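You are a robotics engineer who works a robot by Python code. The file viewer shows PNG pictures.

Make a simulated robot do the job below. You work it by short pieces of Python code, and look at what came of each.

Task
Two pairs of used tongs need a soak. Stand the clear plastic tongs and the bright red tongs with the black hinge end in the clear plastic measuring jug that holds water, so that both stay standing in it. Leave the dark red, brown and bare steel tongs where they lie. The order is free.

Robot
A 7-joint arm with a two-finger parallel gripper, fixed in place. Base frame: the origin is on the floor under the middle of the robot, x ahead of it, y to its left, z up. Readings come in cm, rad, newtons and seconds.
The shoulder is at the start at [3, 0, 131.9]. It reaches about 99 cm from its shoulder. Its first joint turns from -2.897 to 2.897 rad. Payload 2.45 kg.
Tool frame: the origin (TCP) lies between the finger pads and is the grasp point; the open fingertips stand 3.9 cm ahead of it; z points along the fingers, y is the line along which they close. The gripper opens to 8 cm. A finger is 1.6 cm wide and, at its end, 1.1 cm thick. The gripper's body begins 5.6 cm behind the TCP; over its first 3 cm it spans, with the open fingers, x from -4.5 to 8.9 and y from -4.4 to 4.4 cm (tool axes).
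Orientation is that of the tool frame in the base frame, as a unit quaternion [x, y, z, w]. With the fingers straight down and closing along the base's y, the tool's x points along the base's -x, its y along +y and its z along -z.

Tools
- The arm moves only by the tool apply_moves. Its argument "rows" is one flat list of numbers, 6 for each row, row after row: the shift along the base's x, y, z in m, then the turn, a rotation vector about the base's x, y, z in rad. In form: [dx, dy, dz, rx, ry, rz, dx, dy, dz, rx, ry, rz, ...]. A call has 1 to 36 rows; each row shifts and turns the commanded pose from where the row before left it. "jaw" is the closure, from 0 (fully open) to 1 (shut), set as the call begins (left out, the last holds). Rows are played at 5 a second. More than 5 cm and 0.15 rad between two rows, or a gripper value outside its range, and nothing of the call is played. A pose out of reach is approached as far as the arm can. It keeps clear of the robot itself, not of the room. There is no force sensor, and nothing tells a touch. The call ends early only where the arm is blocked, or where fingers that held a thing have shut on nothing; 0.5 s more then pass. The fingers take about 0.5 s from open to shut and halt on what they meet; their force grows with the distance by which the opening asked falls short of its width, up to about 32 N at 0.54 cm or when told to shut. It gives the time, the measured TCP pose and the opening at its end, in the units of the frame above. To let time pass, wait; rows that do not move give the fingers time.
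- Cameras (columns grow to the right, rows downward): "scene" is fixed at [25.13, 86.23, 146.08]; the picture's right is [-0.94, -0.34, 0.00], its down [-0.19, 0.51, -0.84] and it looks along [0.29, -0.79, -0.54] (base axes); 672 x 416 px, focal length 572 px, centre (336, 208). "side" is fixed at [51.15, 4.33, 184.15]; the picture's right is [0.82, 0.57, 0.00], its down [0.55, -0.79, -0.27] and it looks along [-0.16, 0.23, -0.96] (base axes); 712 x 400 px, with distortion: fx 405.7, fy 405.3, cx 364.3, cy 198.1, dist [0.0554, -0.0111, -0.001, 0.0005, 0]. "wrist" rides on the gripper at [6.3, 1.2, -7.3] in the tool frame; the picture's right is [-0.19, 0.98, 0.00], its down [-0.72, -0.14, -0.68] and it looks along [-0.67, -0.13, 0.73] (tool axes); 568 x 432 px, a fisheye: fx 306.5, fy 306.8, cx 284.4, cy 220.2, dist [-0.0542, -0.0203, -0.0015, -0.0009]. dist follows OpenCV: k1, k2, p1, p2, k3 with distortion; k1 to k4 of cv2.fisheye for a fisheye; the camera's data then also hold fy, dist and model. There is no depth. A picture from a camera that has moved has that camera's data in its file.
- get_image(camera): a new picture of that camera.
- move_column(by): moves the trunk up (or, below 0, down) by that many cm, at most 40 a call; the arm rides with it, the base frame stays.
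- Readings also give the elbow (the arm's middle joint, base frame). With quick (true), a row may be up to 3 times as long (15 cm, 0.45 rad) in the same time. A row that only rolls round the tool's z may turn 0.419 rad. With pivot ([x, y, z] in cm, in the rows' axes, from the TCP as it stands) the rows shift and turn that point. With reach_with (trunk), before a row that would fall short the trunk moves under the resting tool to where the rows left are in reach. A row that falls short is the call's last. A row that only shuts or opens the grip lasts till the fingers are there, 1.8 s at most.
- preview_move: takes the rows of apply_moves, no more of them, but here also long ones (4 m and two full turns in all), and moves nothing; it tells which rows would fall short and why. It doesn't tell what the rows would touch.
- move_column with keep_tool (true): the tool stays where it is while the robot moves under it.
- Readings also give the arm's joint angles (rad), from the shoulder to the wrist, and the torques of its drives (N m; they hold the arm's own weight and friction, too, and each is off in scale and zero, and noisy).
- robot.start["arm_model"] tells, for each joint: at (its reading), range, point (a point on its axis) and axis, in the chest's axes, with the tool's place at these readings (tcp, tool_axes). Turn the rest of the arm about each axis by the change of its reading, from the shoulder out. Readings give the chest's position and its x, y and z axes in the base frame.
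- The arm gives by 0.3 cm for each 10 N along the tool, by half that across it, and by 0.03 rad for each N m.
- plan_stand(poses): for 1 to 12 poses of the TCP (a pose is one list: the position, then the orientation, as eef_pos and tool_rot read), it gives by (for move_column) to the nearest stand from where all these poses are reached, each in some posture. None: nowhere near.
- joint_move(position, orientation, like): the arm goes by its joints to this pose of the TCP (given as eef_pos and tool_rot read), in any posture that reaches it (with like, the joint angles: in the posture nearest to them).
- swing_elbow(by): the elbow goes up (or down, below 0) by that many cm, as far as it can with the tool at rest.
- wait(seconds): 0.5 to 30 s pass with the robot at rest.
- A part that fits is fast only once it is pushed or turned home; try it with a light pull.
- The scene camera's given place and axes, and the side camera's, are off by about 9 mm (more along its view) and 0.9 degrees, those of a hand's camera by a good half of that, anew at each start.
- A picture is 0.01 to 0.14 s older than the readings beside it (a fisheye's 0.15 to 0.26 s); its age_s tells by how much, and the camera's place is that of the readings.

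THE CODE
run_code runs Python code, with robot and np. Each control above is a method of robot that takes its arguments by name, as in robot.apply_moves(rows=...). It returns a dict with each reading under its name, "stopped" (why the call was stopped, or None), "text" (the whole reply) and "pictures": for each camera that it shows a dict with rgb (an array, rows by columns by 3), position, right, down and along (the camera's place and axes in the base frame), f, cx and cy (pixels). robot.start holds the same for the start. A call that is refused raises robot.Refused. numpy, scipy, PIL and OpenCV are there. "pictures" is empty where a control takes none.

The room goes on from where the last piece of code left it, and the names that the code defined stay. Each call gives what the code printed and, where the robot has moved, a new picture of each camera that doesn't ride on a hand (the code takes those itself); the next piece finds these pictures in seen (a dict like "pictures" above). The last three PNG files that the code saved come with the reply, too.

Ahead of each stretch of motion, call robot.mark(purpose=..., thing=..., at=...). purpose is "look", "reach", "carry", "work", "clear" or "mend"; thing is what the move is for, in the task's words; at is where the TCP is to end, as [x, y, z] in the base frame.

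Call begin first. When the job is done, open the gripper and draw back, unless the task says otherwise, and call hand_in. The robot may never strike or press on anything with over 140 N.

Request:
begin()

```text
The code runs in /workdir/runs/start0.
t: 0.0
eef_pos: [17.92, 38.43, 121.9]
tool_rot: [0.0, 1.0, 0.0, 0.0]
width: 7.97
joint angles: [-0.916, 0.302, 0.319, 2.199, -0.154, 0.66, 1.344]
joint torques: [-1.31, -15.77, 2.47, -8.02, -0.22, 0.13, 0.01]
elbow: [11.75, 13.14, 169.51]
trunk travel left (down, up): [-34.8, 19.2]
chest position: [0.06, 0.02, 131.87]
chest axes: [[1.0, -0.0002, -0.0002], [0.0002, 1.0, -0.0001], [0.0002, 0.0001, 1.0]]
at 0 s; pictures: scene, side
```

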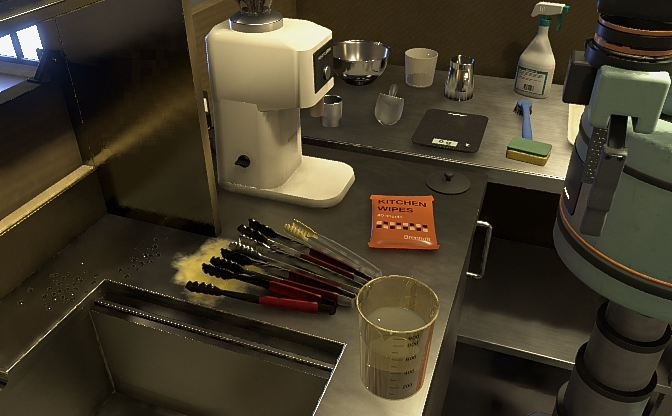

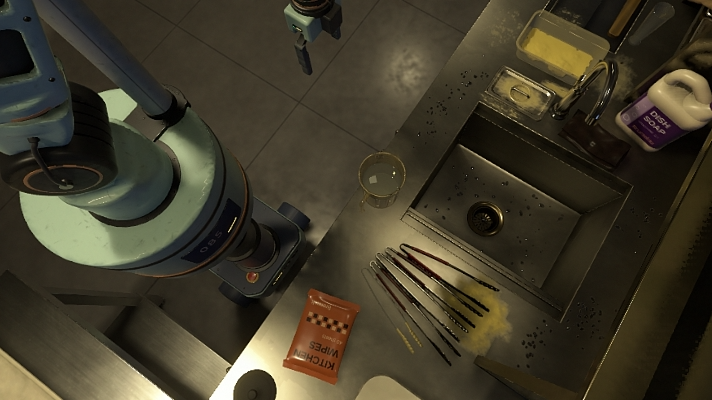

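```python
from PIL import Image
import cv2
S=robot.start
print(S.keys())
for k,v in S.items():
    if k not in('pictures',): print(k,v)
for c,p in S['pictures'].items():
    print(c,{k:v for k,v in p.items() if k!='rgb'})
def crop(p,box,s,name,gamma=1.0):
    im=p['rgb'] if isinstance(p,dict) else p
    x0,y0,x1,y1=box
    a=im[y0:y1,x0:x1].astype(np.float32)/255
    a=(a**gamma*255).clip(0,255).astype(np.uint8)
    a=cv2.resize(a,None,fx=s,fy=s,interpolation=cv2.INTER_CUBIC)
    Image.fromarray(a).save(name)
crop(S['pictures']['scene'],(160,190,460,410),4,'a.png',0.7)
crop(S['pictures']['side'],(330,130,530,380),5,'b.png',0.7)
```

```text
dict_keys(['stopped', 'text', 't', 'eef_pos', 'tool_rot', 'width', 'joint angles', 'joint torques', 'elbow', 'trunk travel left (down, up)', 'chest position', 'chest axes', 'pictures', 'arm_model'])
stopped None
text t: 0.0
eef_pos: [17.92, 38.43, 121.9]
tool_rot: [0.0, 1.0, 0.0, 0.0]
width: 7.97
joint angles: [-0.916, 0.302, 0.319, 2.199, -0.154, 0.66, 1.344]
joint torques: [-1.31, -15.77, 2.47, -8.02, -0.22, 0.13, 0.01]
elbow: [11.75, 13.14, 169.51]
trunk travel left (down, up): [-34.8, 19.2]
chest position: [0.06, 0.02, 131.87]
chest axes: [[1.0, -0.0002, -0.0002], [0.0002, 1.0, -0.0001], [0.0002, 0.0001, 1.0]]
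t 0.0
eef_pos [17.92, 38.43, 121.9]
tool_rot [0.0, 1.0, 0.0, 0.0]
width 7.97
joint angles [-0.916, 0.302, 0.319, 2.199, -0.154, 0.66, 1.344]
joint torques [-1.31, -15.77, 2.47, -8.02, -0.22, 0.13, 0.01]
elbow [11.75, 13.14, 169.51]
trunk travel left (down, up) [-34.8, 19.2]
chest position [0.06, 0.02, 131.87]
chest axes [[1.0, -0.0002, -0.0002], [0.0002, 1.0, -0.0001], [0.0002, 0.0001, 1.0]]
arm_model {'at': [-0.9163, 0.30247, 0.32009, 2.19894, -0.15307, 0.65991, 1.34373], 'range': [[-2.86234, 2.86234], [-1.46608, 2.05949], [-2.56563, 2.56563], [0.03491, 2.56563], [-2.86234, 2.86234], [-2.00713, 2.00713], [-3.00197, 3.00197]], 'point': [[2.97, -0.02, -17.28], [2.97, -0.02, 0.03], [5.17, 2.85, 11.64], [11.51, 13.16, 37.63], [14.44, 23.19, 30.57], [17.96, 38.41, 10.47], [17.96, 38.42, 3.47]], 'axis': [[0.0002, 0.0001, -1.0], [-0.7933, 0.6088, -0.0001], [0.1811, 0.2362, 0.9547], [-0.9359, 0.3396, 0.0936], [0.138, 0.5978, -0.7897], [-0.9744, 0.2249, 0.0], [0.0001, 0.0006, -1.0]], 'slides': [False, False, False, False, False, False, False], 'tcp': [17.96, 38.43, -9.9], 'tool_axes': [[-1.0, -0.0002, -0.0001], [-0.0002, 1.0, 0.0006], [0.0001, 0.0006, -1.0]]}
scene {'position': array([ 25.13,  86.23, 146.08]), 'right': array([-0.9398, -0.3416,  0.    ]), 'down': array([-0.1861,  0.5121, -0.8385]), 'along': array([ 0.2865, -0.7881, -0.5448]), 'f': 571.5, 'cx': 336.0, 'cy': 208.0, 'age_s': 0.029}
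wrist {'position': array([ 11.63,  39.88, 129.26]), 'right': array([ 1.927e-01,  9.812e-01, -7.000e-04]), 'down': array([ 0.7187, -0.1406,  0.6809]), 'along': array([ 0.668 , -0.1317, -0.7324]), 'f': 306.5, 'cx': 284.4, 'cy': 220.2, 'fy': 306.8, 'dist': array([-0.0542, -0.0203, -0.0015, -0.0009]), 'model': 'fisheye', 'age_s': 0.198}
side {'position': array([ 51.15,   4.33, 184.15]), 'right': array([0.8234, 0.5675, 0.    ]), 'down': array([ 0.5459, -0.792 , -0.2734]), 'along': array([-0.1551,  0.2251, -0.9619]), 'f': 405.7, 'cx': 364.3, 'cy': 198.1, 'fy': 405.3, 'dist': array([ 0.0554, -0.0111, -0.001 ,  0.0005,  0.    ]), 'model': 'radial', 'age_s': 0.031}
at 0 s; pictures: a.png, b.png
```

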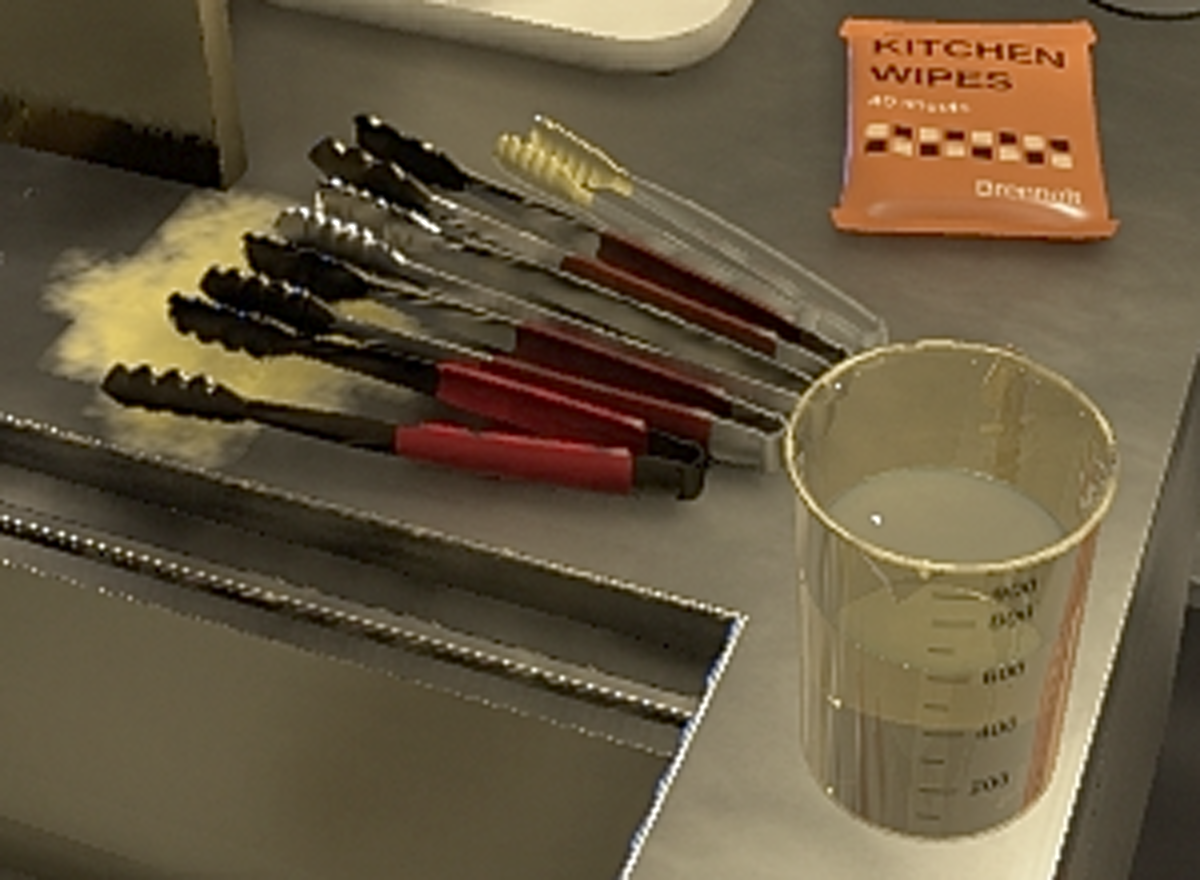

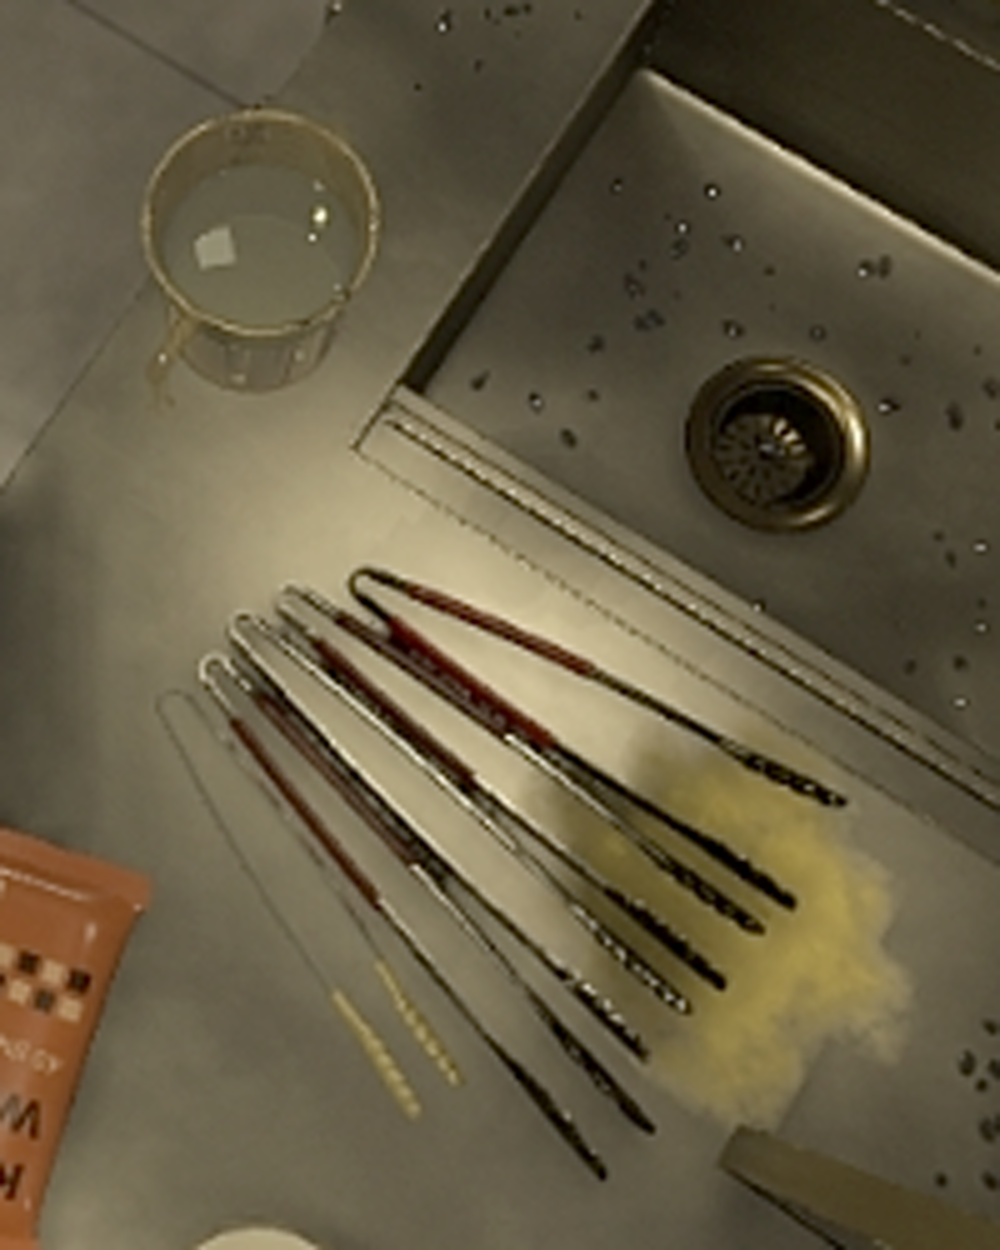

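```python
from scipy.spatial.transform import Rotation as Rot
from scipy.optimize import least_squares
def Kmat(p): return np.array([[p['f'],0,p['cx']],[0,p.get('fy',p['f']),p['cy']],[0,0,1.]])
def Rc(p):
    R=np.stack([p['right'],p['down'],p['along']],1).astype(float)
    u,s,vt=np.linalg.svd(R); return u@vt
def ray(p,uv):
    pt=np.array(uv,float).reshape(1,1,2)
    if p.get('model')=='fisheye': n=cv2.fisheye.undistortPoints(pt,Kmat(p),np.array(p['dist'],float)).ravel()
    elif 'dist' in p: n=cv2.undistortPoints(pt,Kmat(p),np.array(p['dist'],float)).ravel()
    else: n=np.array([(uv[0]-p['cx'])/p['f'],(uv[1]-p['cy'])/p['f']])
    d=Rc(p)@np.array([n[0],n[1],1]); return np.array(p['position'],float),d/np.linalg.norm(d)
def proj(p,X):
    X=np.atleast_2d(np.array(X,float)); c=(X-p['position'])@Rc(p)
    if p.get('model')=='fisheye':
        r=np.hypot(c[:,0],c[:,1]); th=np.arctan2(r,c[:,2]); k=p['dist']
        td=th*(1+k[0]*th**2+k[1]*th**4+k[2]*th**6+k[3]*th**8); s=td/np.maximum(r,1e-9)
        return np.stack([p['f']*c[:,0]*s+p['cx'],p['fy']*c[:,1]*s+p['cy']],1)
    d=np.array(p.get('dist',np.zeros(5)),float)
    return cv2.projectPoints(c.reshape(-1,1,3),np.zeros(3),np.zeros(3),Kmat(p),d)[0].reshape(-1,2)
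def onz(p,uv,z):
    o,d=ray(p,uv); return o+d*(z-o[2])/d[2]
def tri(*obs):
    A=np.zeros((3,3));b=np.zeros(3);rs=[ray(p,uv) for p,uv in obs]
    for o,d in rs:
        M=np.eye(3)-np.outer(d,d);A+=M;b+=M@o
    X=np.linalg.solve(A,b)
    return X,[float(np.linalg.norm(np.cross(X-o,d))) for o,d in rs]
np.set_printoptions(precision=2,suppress=True,linewidth=150)
sc=S['pictures']['scene'];sd=S['pictures']['side'];w0=S['pictures']['wrist']
def A(u,v): return (160+(u+.5)/4-.5,190+(v+.5)/4-.5)
def B(u,v): return (330+(u+.5)/5-.5,130+(v+.5)/5-.5)
for n,a,b in [('sinkcorner',A(745,617),B(353,449)),('red hinge',A(703,462),B(353,578)),('red tip1',A(108,372),B(846,802)),('red tip2',A(172,297),B(793,908)),('clear tip1',A(538,120),B(417,1115)),('clear tip2',A(500,140),B(460,1082)),('clear hinge',A(882,328),B(168,695)),('jug rim c',A(952,457),B(262,221)),('wipes',A(833,222),B(150,882))]:
    print(n,*tri((sc,a),(sd,b)))
crop(w0,(0,0,568,432),2,'a.png',0.7)
```

```text
sinkcorner [45.05 28.6  82.12] [0.5179124388450922, 0.5179124388451044]
red hinge [48.8  22.72 83.66] [0.4527440543285478, 0.4527440543285655]
red tip1 [73.73 26.76 84.42] [0.6840330333240722, 0.6840330333240738]
red tip2 [74.14 21.16 84.06] [0.6984650136485998, 0.6984650136486252]
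clear tip1 [64.53  3.44 84.19] [0.6726978240261157, 0.6726978240261025]
clear tip2 [65.43  5.77 84.32] [0.624495027080859, 0.6244950270808518]
clear hinge [44.43 12.71 83.99] [0.5344630650716399, 0.534463065071649]
jug rim c [36.68 32.06 95.75] [0.2682863775150944, 0.26828637751509565]
wipes [48.84  5.03 83.1 ] [0.3991557505447336, 0.3991557505447564]
at 0 s; pictures: a.png
```

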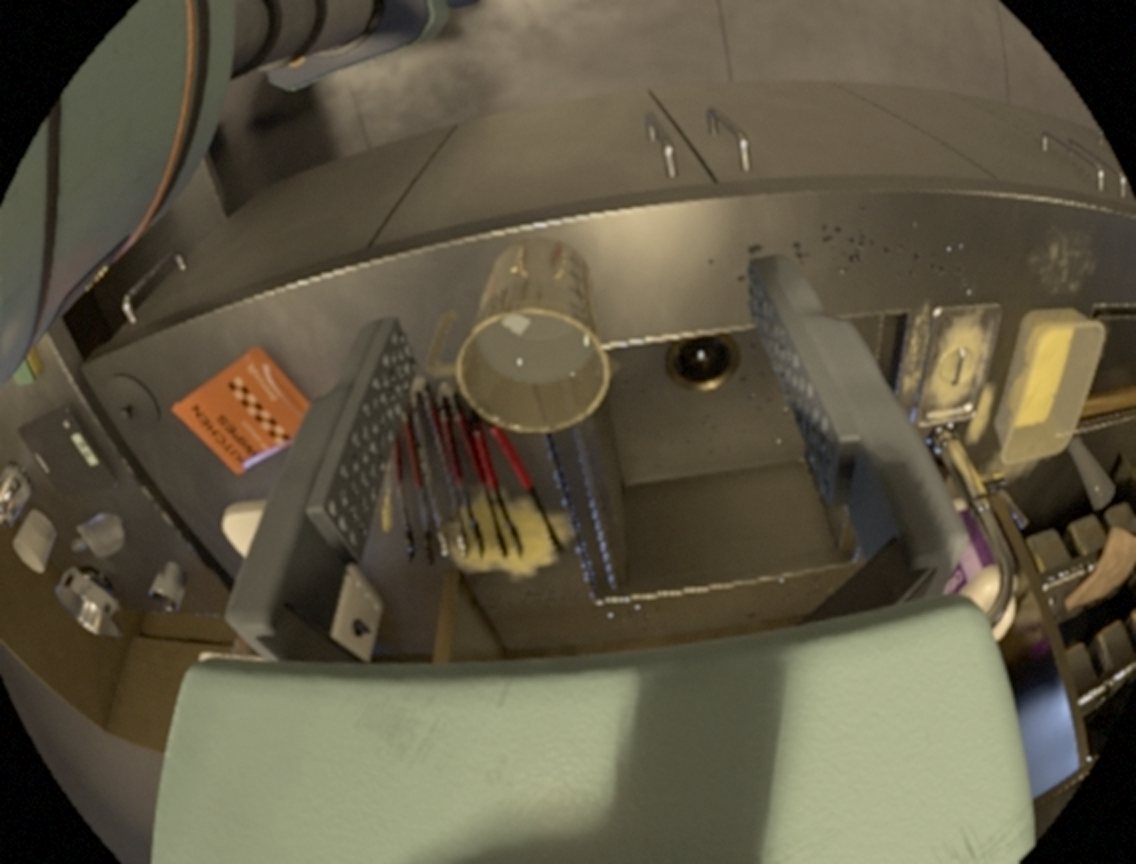

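```python
crop(sd,(350,230,460,310),10,'a.png',0.7)
crop(sc,(540,0,672,260),4,'b.png',0.7)
crop(w0,(190,100,320,300),6,'c.png',0.7)
```

```text
at 0 s; pictures: a.png, b.png, c.png
```

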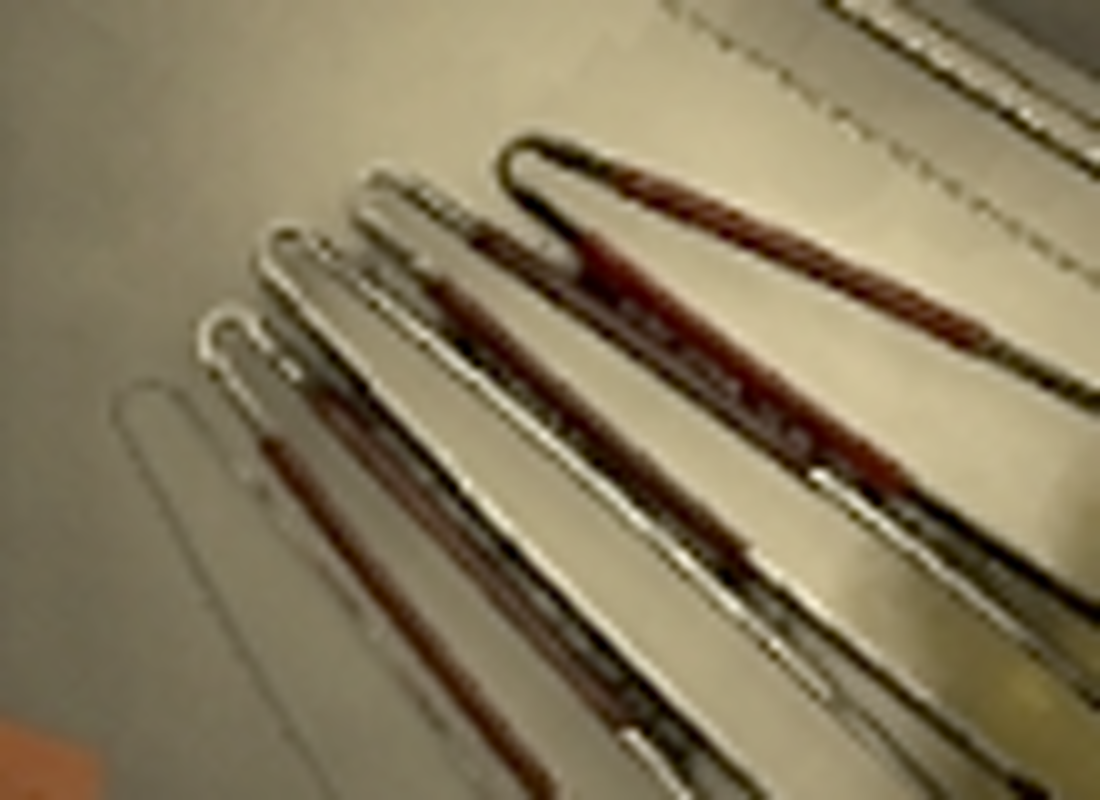

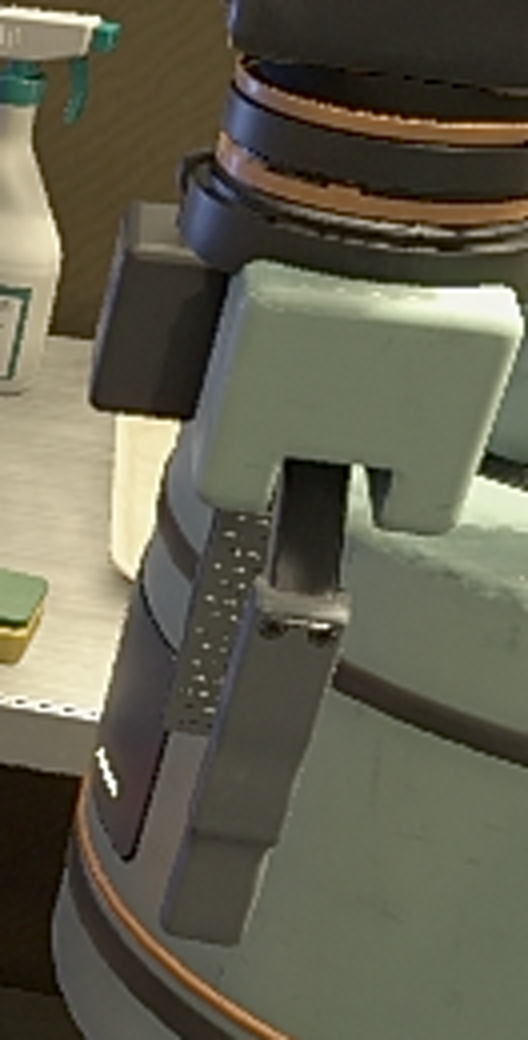

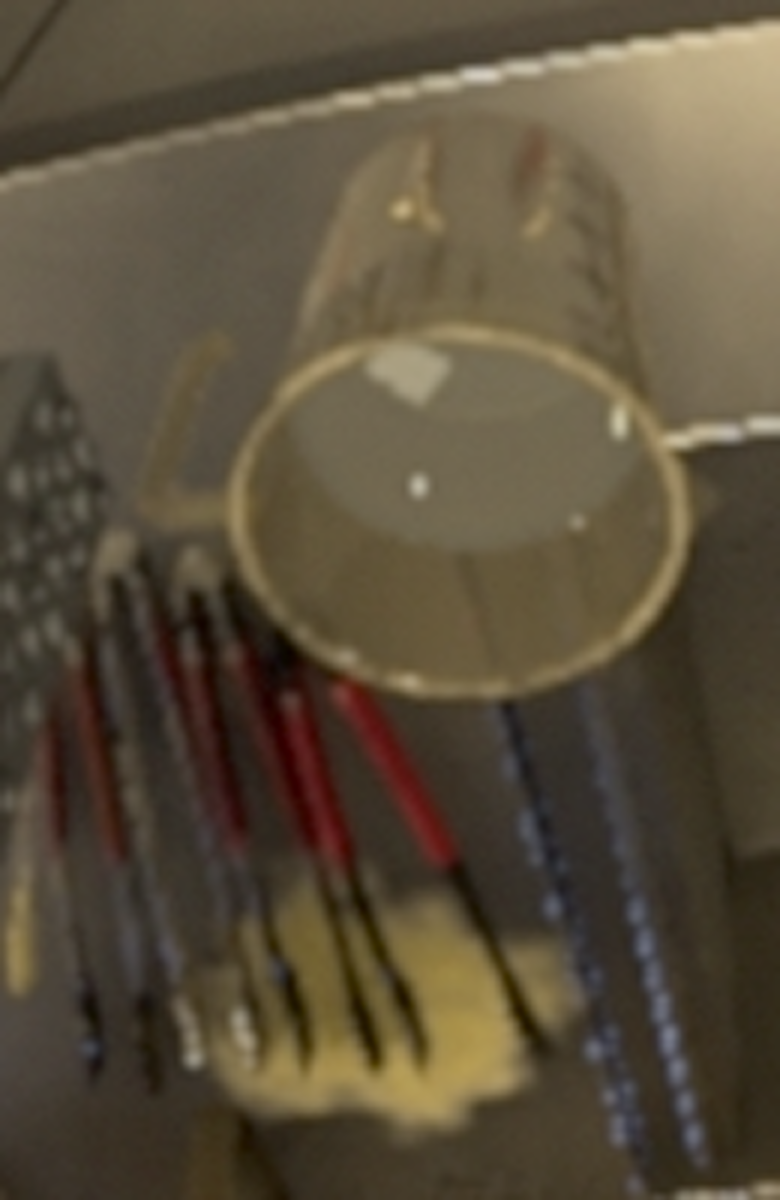

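```python
def C(x0,y0,s): return lambda u,v:(x0+(u+.5)/s-.5,y0+(v+.5)/s-.5)
W2=C(0,0,2);W6=C(190,100,6);S10=C(350,230,10)
cams={'sc':sc,'sd':sd,'w0':w0}
pts={
'sink1':{'sc':A(745,617),'sd':B(353,449)},
'sink2':{'sc':(104,279),'sd':(561,320),'w0':W2(598,602)},
'gripO':{'sc':A(398,428),'sd':S10(990,345),'w0':W6(450,865)},
'gripI':{'sc':A(440,366),'sd':S10(905,487),'w0':W6(343,862)},
'gripO0':{'sc':A(632,452),'sd':S10(617,177)},
'gripI0':{'sc':A(647,422),'sd':S10(580,238)},
'wp1':{'sc':A(1116,232),'sd':(310,289),'w0':W2(255,347)},
'wp2':{'sc':A(1094,24),'sd':(283,366),'w0':W2(173,408)},
'wp3':{'sc':A(842,22),'sd':(337,384),'w0':W2(240,473)},
'wp4':{'sc':A(833,222),'sd':B(150,882)},
'drain':{'sd':B(777,443),'w0':W2(702,360)},
'rt1':{'sc':A(102,385),'sd':B(846,802),'w0':W6(545,1055)},
'rt2':{'sc':A(168,308),'sd':B(793,908),'w0':W6(420,1068)},
'ct1':{'sc':A(533,130),'sd':B(417,1115)},
'ct2':{'sc':A(496,152),'sd':B(460,1082),'w0':W6(20,995)},
'rh':{'sc':A(705,453),'sd':B(353,578)},
'ch':{'sc':A(884,330),'sd':B(168,695)},
}
rim={'sc':[A(*q) for q in [(789,440),(820,378),(880,349),(950,343),(1030,360),(1095,405),(1116,465),(1085,530),(1020,562),(950,570),(870,548),(810,498)]],
'sd':[B(*q) for q in [(146,220),(175,145),(260,112),(340,140),(377,220),(345,297),(265,332),(180,300)]],
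'w0':[W6(*q) for q in [(236,515),(285,395),(450,331),(600,380),(683,510),(630,635),(480,690),(310,640)]]}
Rtc=np.array([[-0.1927,0.9812,0],[-0.7187,-0.141,-0.6809],[-0.668,-0.1312,0.7324]]).T
u_,s_,vt_=np.linalg.svd(Rtc);Rtc=u_@vt_
def adj(p,d):
    q=dict(p);R=Rc(p);q['position']=p['position']+R@d[:3];R2=R@Rot.from_rotvec(d[3:6]).as_matrix()
    q['right'],q['down'],q['along']=R2.T;return q
toolcam=dict(w0);toolcam['position']=np.array([6.29,1.24,-7.33]);toolcam['right'],toolcam['down'],toolcam['along']=Rtc.T
fing=[]
def BA(verbose=True):
    names=list(pts)
    x0=np.concatenate([np.zeros(18),[36.7,32,95.8,5.3]]+[tri(*[(cams[c],uv) for c,uv in pts[n].items()])[0] for n in names])
    def get(x): return {c:adj(p,x[0:6] if c.startswith('sc') else x[6:12] if c.startswith('sd') else x[12:18]) for c,p in cams.items()}
    def f(x):
        cc=get(x);r=[x[:18]/np.array([.45,.45,.7,.009,.009,.009]*2+[.25,.25,.4,.005,.005,.005])]
        for i,n in enumerate(names):
            for c,uv in pts[n].items(): r.append((proj(cc[c],x[22+3*i:25+3*i])[0]-uv)/0.8)
        for c,l in rim.items():
            r.append([(np.linalg.norm(onz(cc[c],uv,x[20])[:2]-x[18:20])-x[21])/0.1 for uv in l])
        tc=adj(toolcam,x[12:18])
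        for X,uv in fing: r.append((proj(tc,X)[0]-uv)/2.0)
        return np.concatenate(r)
    s=least_squares(f,x0,loss='soft_l1');x=s.x
    P={n:x[22+3*i:25+3*i] for i,n in enumerate(names)};cc=get(x)
    if verbose:
        print('cost',s.cost);print(x[:18].reshape(3,6)*[1,1,1,57.3,57.3,57.3]);print('rim',x[18:22])
        for n in names: print(n,P[n],[round(float(np.linalg.norm(proj(cc[c],P[n])[0]-uv)),1) for c,uv in pts[n].items()])
    return x,P,cc
x,P,cc=BA()
print(proj(toolcam,[[.8,-3.985,3.9],[-.8,-3.985,3.9],[.8,3.985,3.9],[-.8,3.985,3.9]]))
print(proj(adj(toolcam,x[12:18]),[[.8,-3.985,3.9],[-.8,-3.985,3.9],[.8,3.985,3.9],[-.8,3.985,3.9]]))
crop(w0,(110,140,240,340),6,'a.png',0.7)
crop(w0,(360,110,490,310),6,'b.png',0.7)
```

```text
cost 16.90057526233032
[[-0.16  0.34 -0.42 -0.57 -0.1   0.41]
 [ 0.14 -0.03  0.84 -0.17 -0.28  1.07]
 [-0.18  0.07 -0.25 -0.11  0.04 -0.07]]
rim [36.67 32.08 94.5   5.35]
sink1 [45.05 28.52 80.07] [0.3, 0.6]
sink2 [89.93 28.69 80.44] [0.6, 0.9, 0.5]
gripO [61.24 25.23 82.04] [0.2, 0.4, 0.6]
gripI [61.27 21.02 81.79] [0.7, 0.1, 1.9]
gripO0 [51.49 23.58 82.28] [0.2, 0.3]
gripI0 [51.53 21.77 82.33] [0.2, 0.4]
wp1 [36.17  1.26 81.19] [0.3, 0.2, 0.3]
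wp2 [ 41.01 -16.34  81.  ] [0.6, 0.3, 0.4]
wp3 [ 53.71 -12.61  80.68] [0.3, 0.2, 0.3]
wp4 [48.72  4.75 81.08] [0.6, 0.9]
drain [66.   49.13 56.53] [0.2, 0.2]
rt1 [74.5  26.5  81.57] [0.2, 0.3, 0.6]
rt2 [74.79 20.77 81.28] [0.2, 0.2, 0.6]
ct1 [64.81  2.93 81.4 ] [0.3, 0.4]
ct2 [65.72  5.27 81.65] [1.0, 0.5, 2.4]
rh [48.81 22.49 82.09] [0.1, 0.2]
ch [44.21 12.51 81.93] [0.3, 0.5]
[[190.87 152.02]
 [202.84 180.84]
 [376.25 120.04]
 [377.62 152.69]]
[[196.25 150.76]
 [207.73 179.21]
 [378.34 120.16]
 [379.5  152.06]]
at 0 s; pictures: a.png, b.png
```

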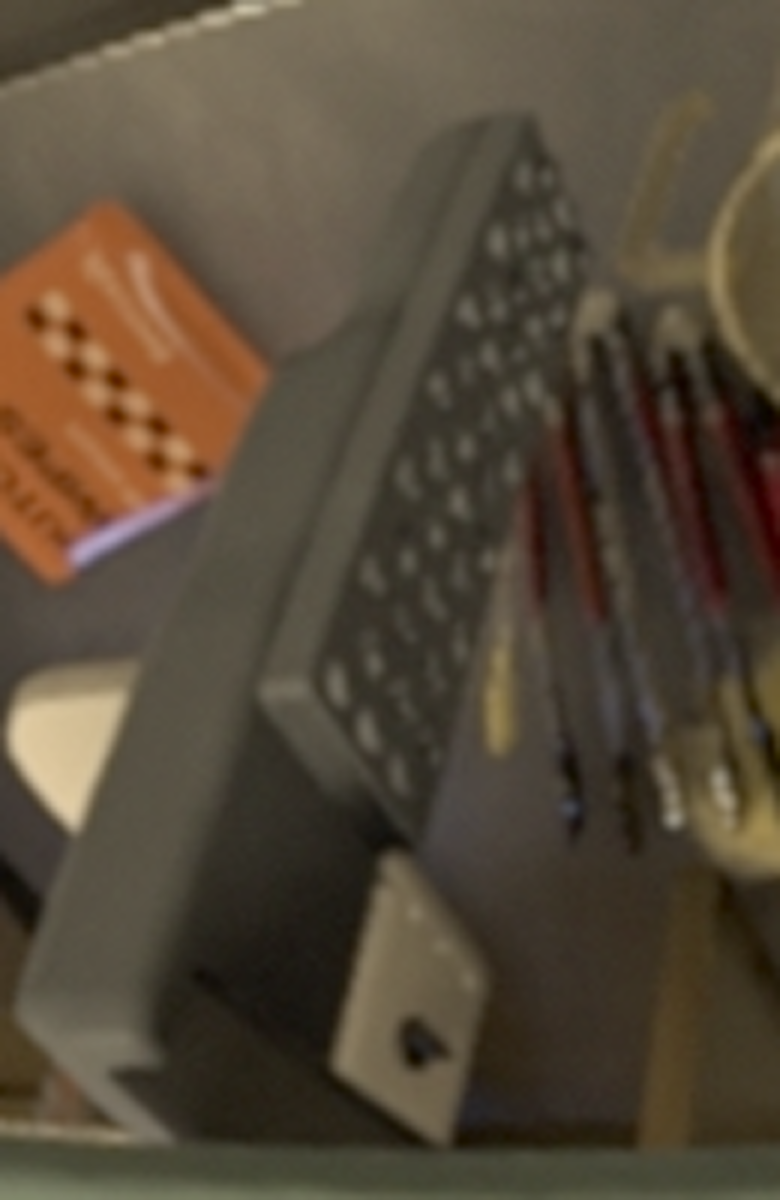

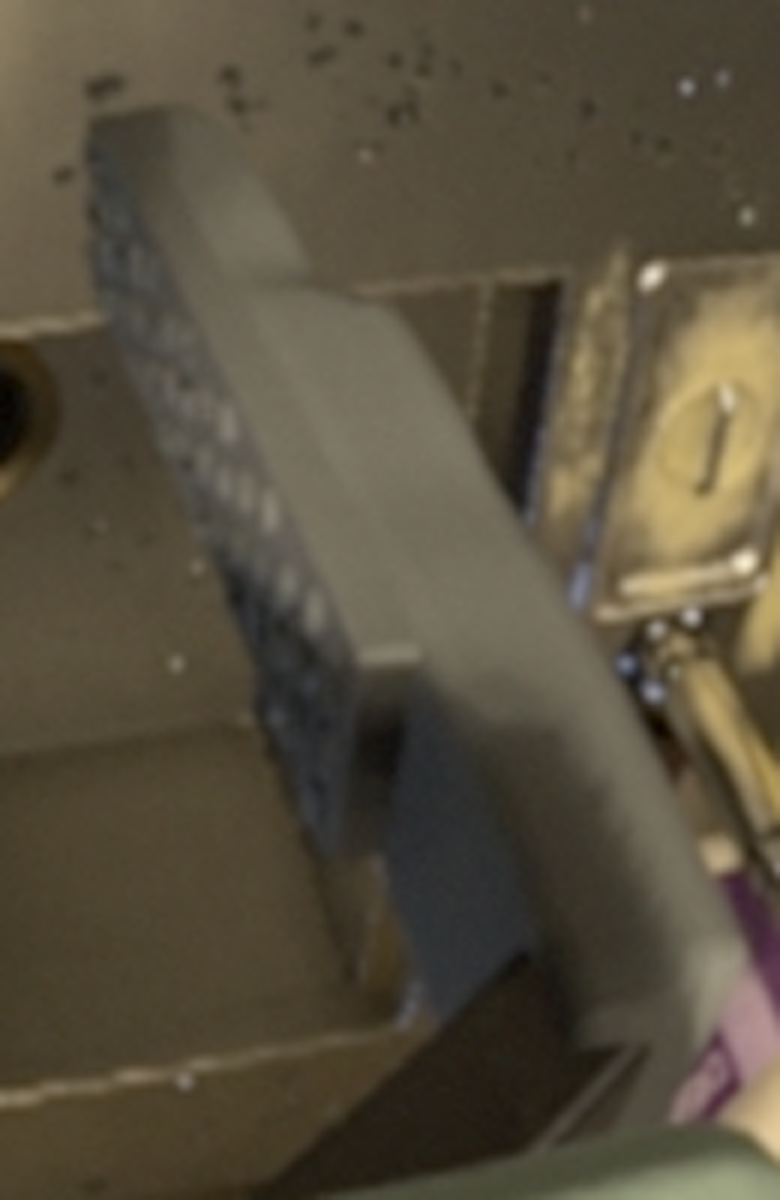

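```python
from scipy.spatial.transform import Slerp
from scipy.special import comb
R0=Rot.from_quat([0,1,0,0])
def ori(head,pitch):  # pitch>0: fingers turn back (tips of tongs go down)
    return Rot.from_euler('z',head,degrees=True)*Rot.from_euler('y',pitch,degrees=True)*R0
cur=S
def pose(r=None):
    r=r or cur; return np.array(r['eef_pos'],float),Rot.from_quat(r['tool_rot'])
def bez(cp,s):
    cp=np.array(cp,float);n=len(cp)-1
    return sum(comb(n,i)*s**i*(1-s)**(n-i)*cp[i] for i in range(n+1))
def ease(t): return t*t*(3-2*t)
def torows(ps):
    rows=[]
    for (p,r),(q,s) in zip(ps[:-1],ps[1:]): rows.append(np.r_[(q-p)/100,(s*r.inv()).as_rotvec()])
    rows=np.array(rows);print('n',len(rows),'max step',np.linalg.norm(rows[:,:3],axis=1).max().round(4),np.linalg.norm(rows[:,3:],axis=1).max().round(3))
    return [float(v) for v in rows.ravel()]
def path(cp,R1,n,start=None):
    p,R=start or pose();sl=Slerp([0,1],Rot.concatenate([R,R1]))
    return [(bez([p]+list(cp),ease(t)),sl(ease(t))) for t in np.linspace(0,1,n+1)]
Rg=ori(9.6,-20)
pre=np.array([55.7,24.3,88.5])-Rg.apply([0,0,3.9])
ps=path([[50,25,120],pre],Rg,20)
rows=torows(ps)
print(robot.preview_move(rows=rows)['text'])
g=pre-[0,0,7.5]
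big=[pose(),(pre,Rg),(g,Rg),(g+[0,0,15],Rg),(np.array([40.4,32,118]),ori(5,65)),(np.array([39,32,102]),ori(5,60)),(np.array([35,32,101]),ori(5,47))]
print(robot.preview_move(rows=torows(big))['text'])
```

```text
n 20 max step 0.0381 0.029
every row is in reach
n 6 max step 0.4919 1.485
every row is in reach
at 0 s; pictures: scene, side
```

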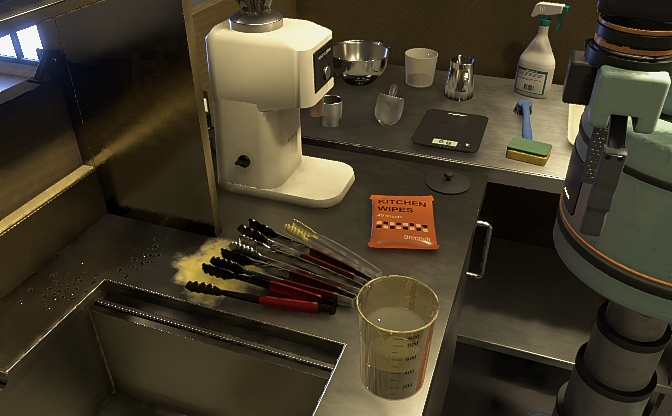

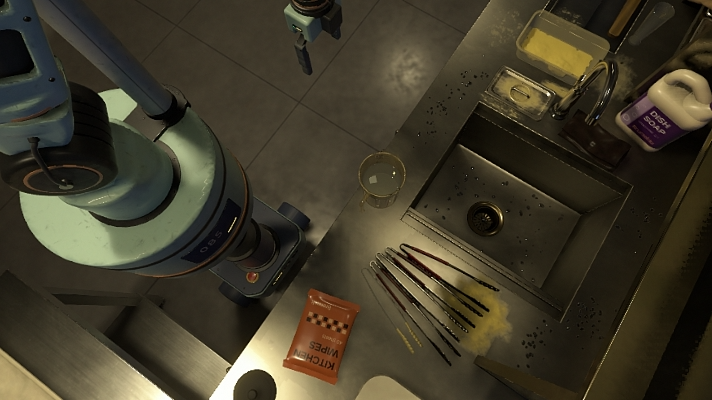

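```python
robot.mark(purpose="reach",thing="bright red tongs with the black hinge end",at=[float(v) for v in g])
cur=robot.apply_moves(rows=rows,jaw=0.75)
print(cur['text'])
def pic(c): return robot.get_image(camera=c)['pictures'][c]
w1=pic('wrist');sc1=pic('scene');sd1=pic('side');r1=cur
crop(w1,(0,0,568,432),2,'a.png',0.7)
crop(sc1,(160,130,460,350),4,'b.png',0.7)
```

```text
t: 4.5
eef_pos: [54.47, 24.08, 92.21]
tool_rot: [-0.081, 0.982, 0.012, 0.171]
width: 2.0
joint angles: [-0.648, 1.11, -0.208, 1.819, -0.442, -0.108, 0.864]
joint torques: [-1.43, -26.65, -1.64, -4.52, -0.17, -0.21, 0.1]
elbow: [33.77, 22.39, 146.53]
joints allow a turn about the tool's z of: [4.887, -4.887]
trunk travel left (down, up): [-34.8, 19.2]
chest position: [0.05, 0.04, 131.87]
chest axes: [[1.0, -0.0002, -0.0002], [0.0002, 1.0, -0.0003], [0.0002, 0.0003, 1.0]]
at 4 s; pictures: scene, side, a.png, b.png
```

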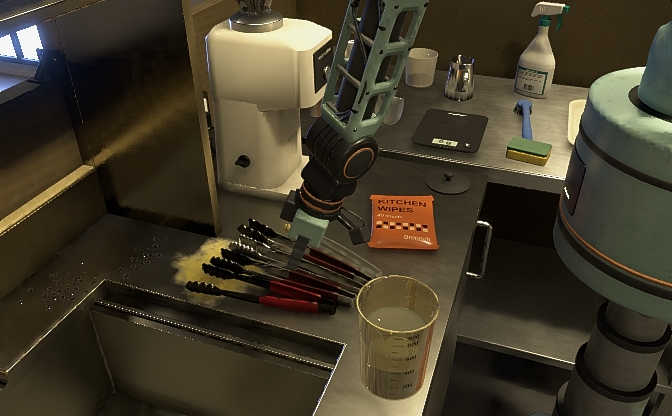

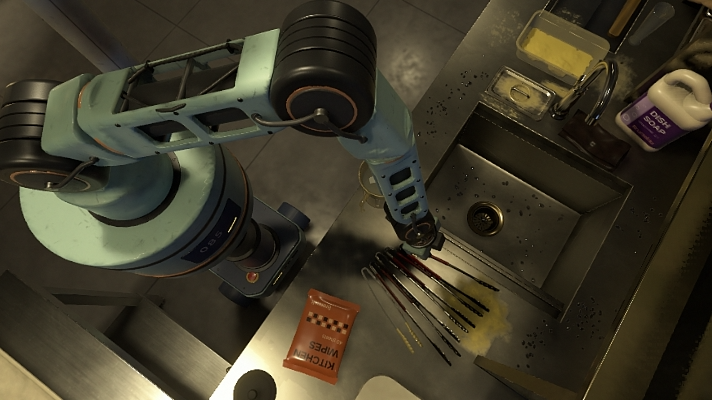

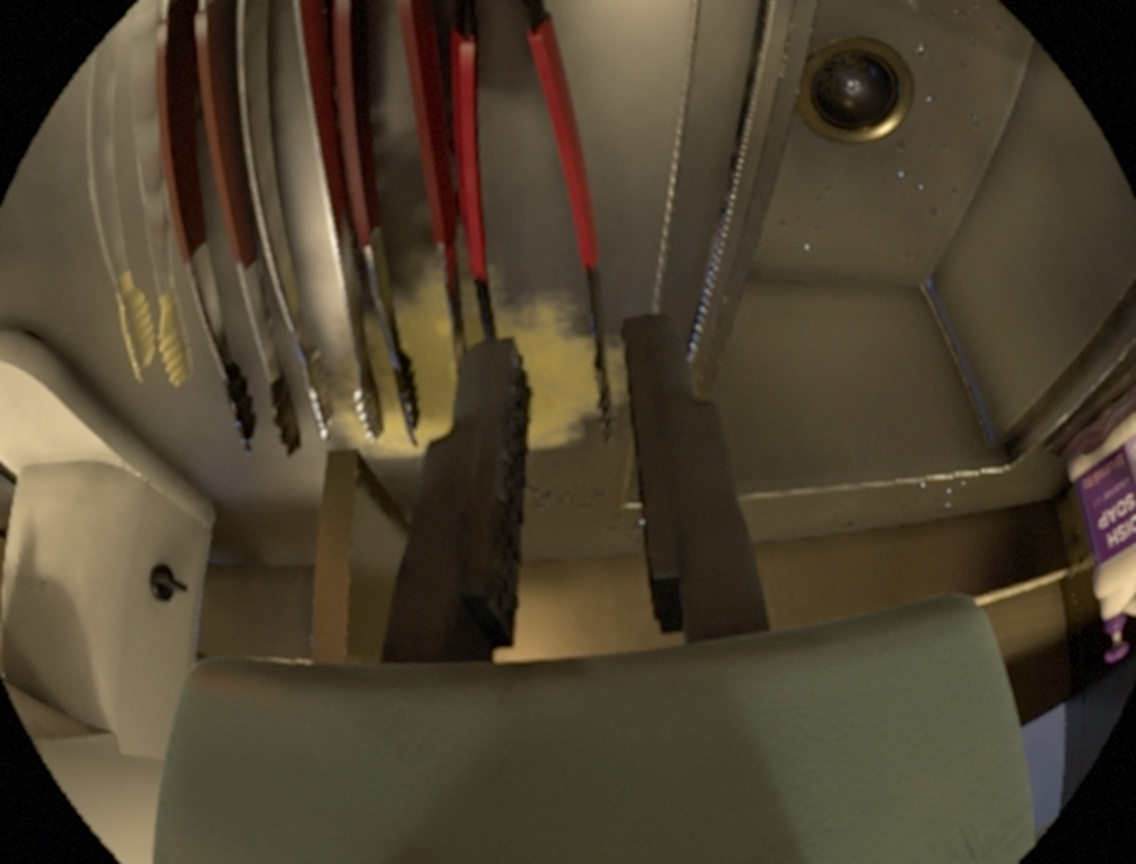

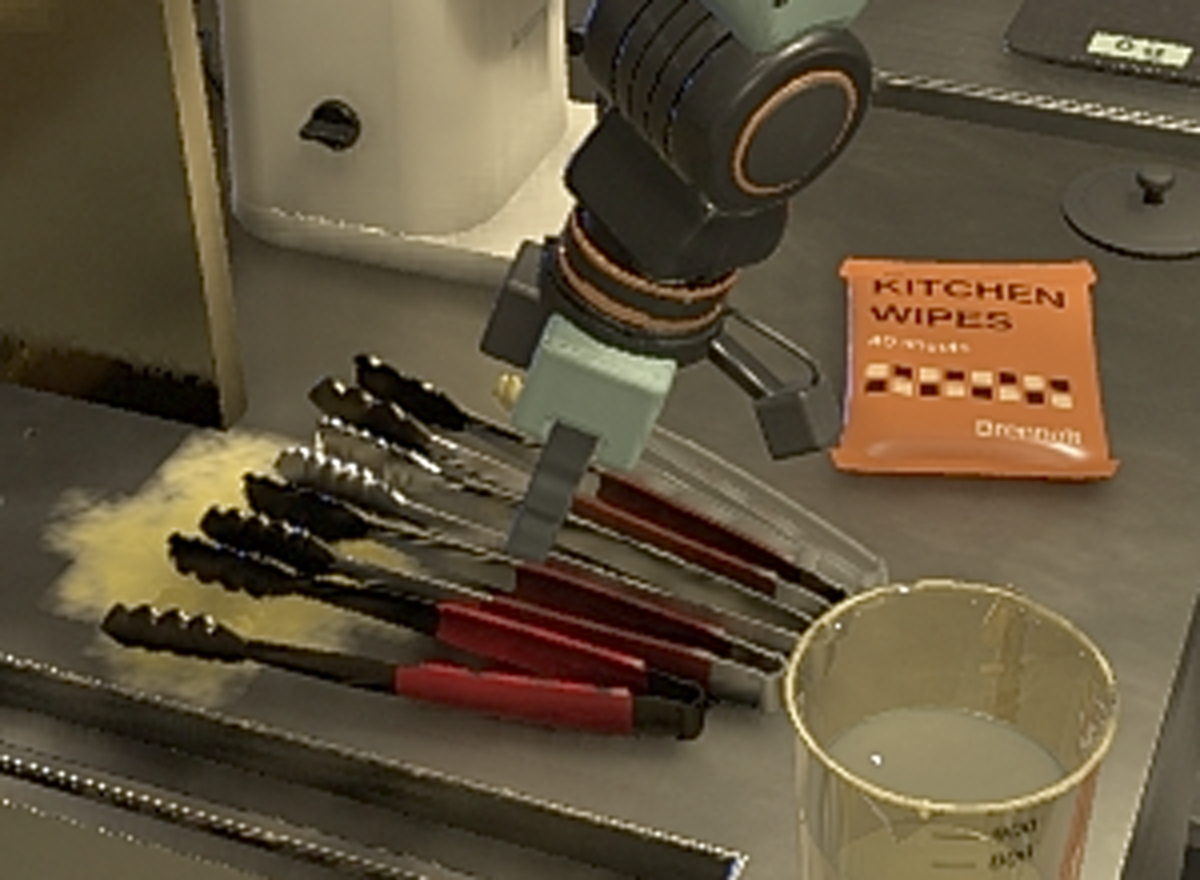

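```python
crop(w1,(190,0,370,230),5,'a.png',0.6)
crop(w1,(20,0,200,230),5,'b.png',0.7)
crop(sc1,(250,230,350,325),10,'c.png',0.6)
```

```text
at 4 s; pictures: a.png, b.png, c.png
```

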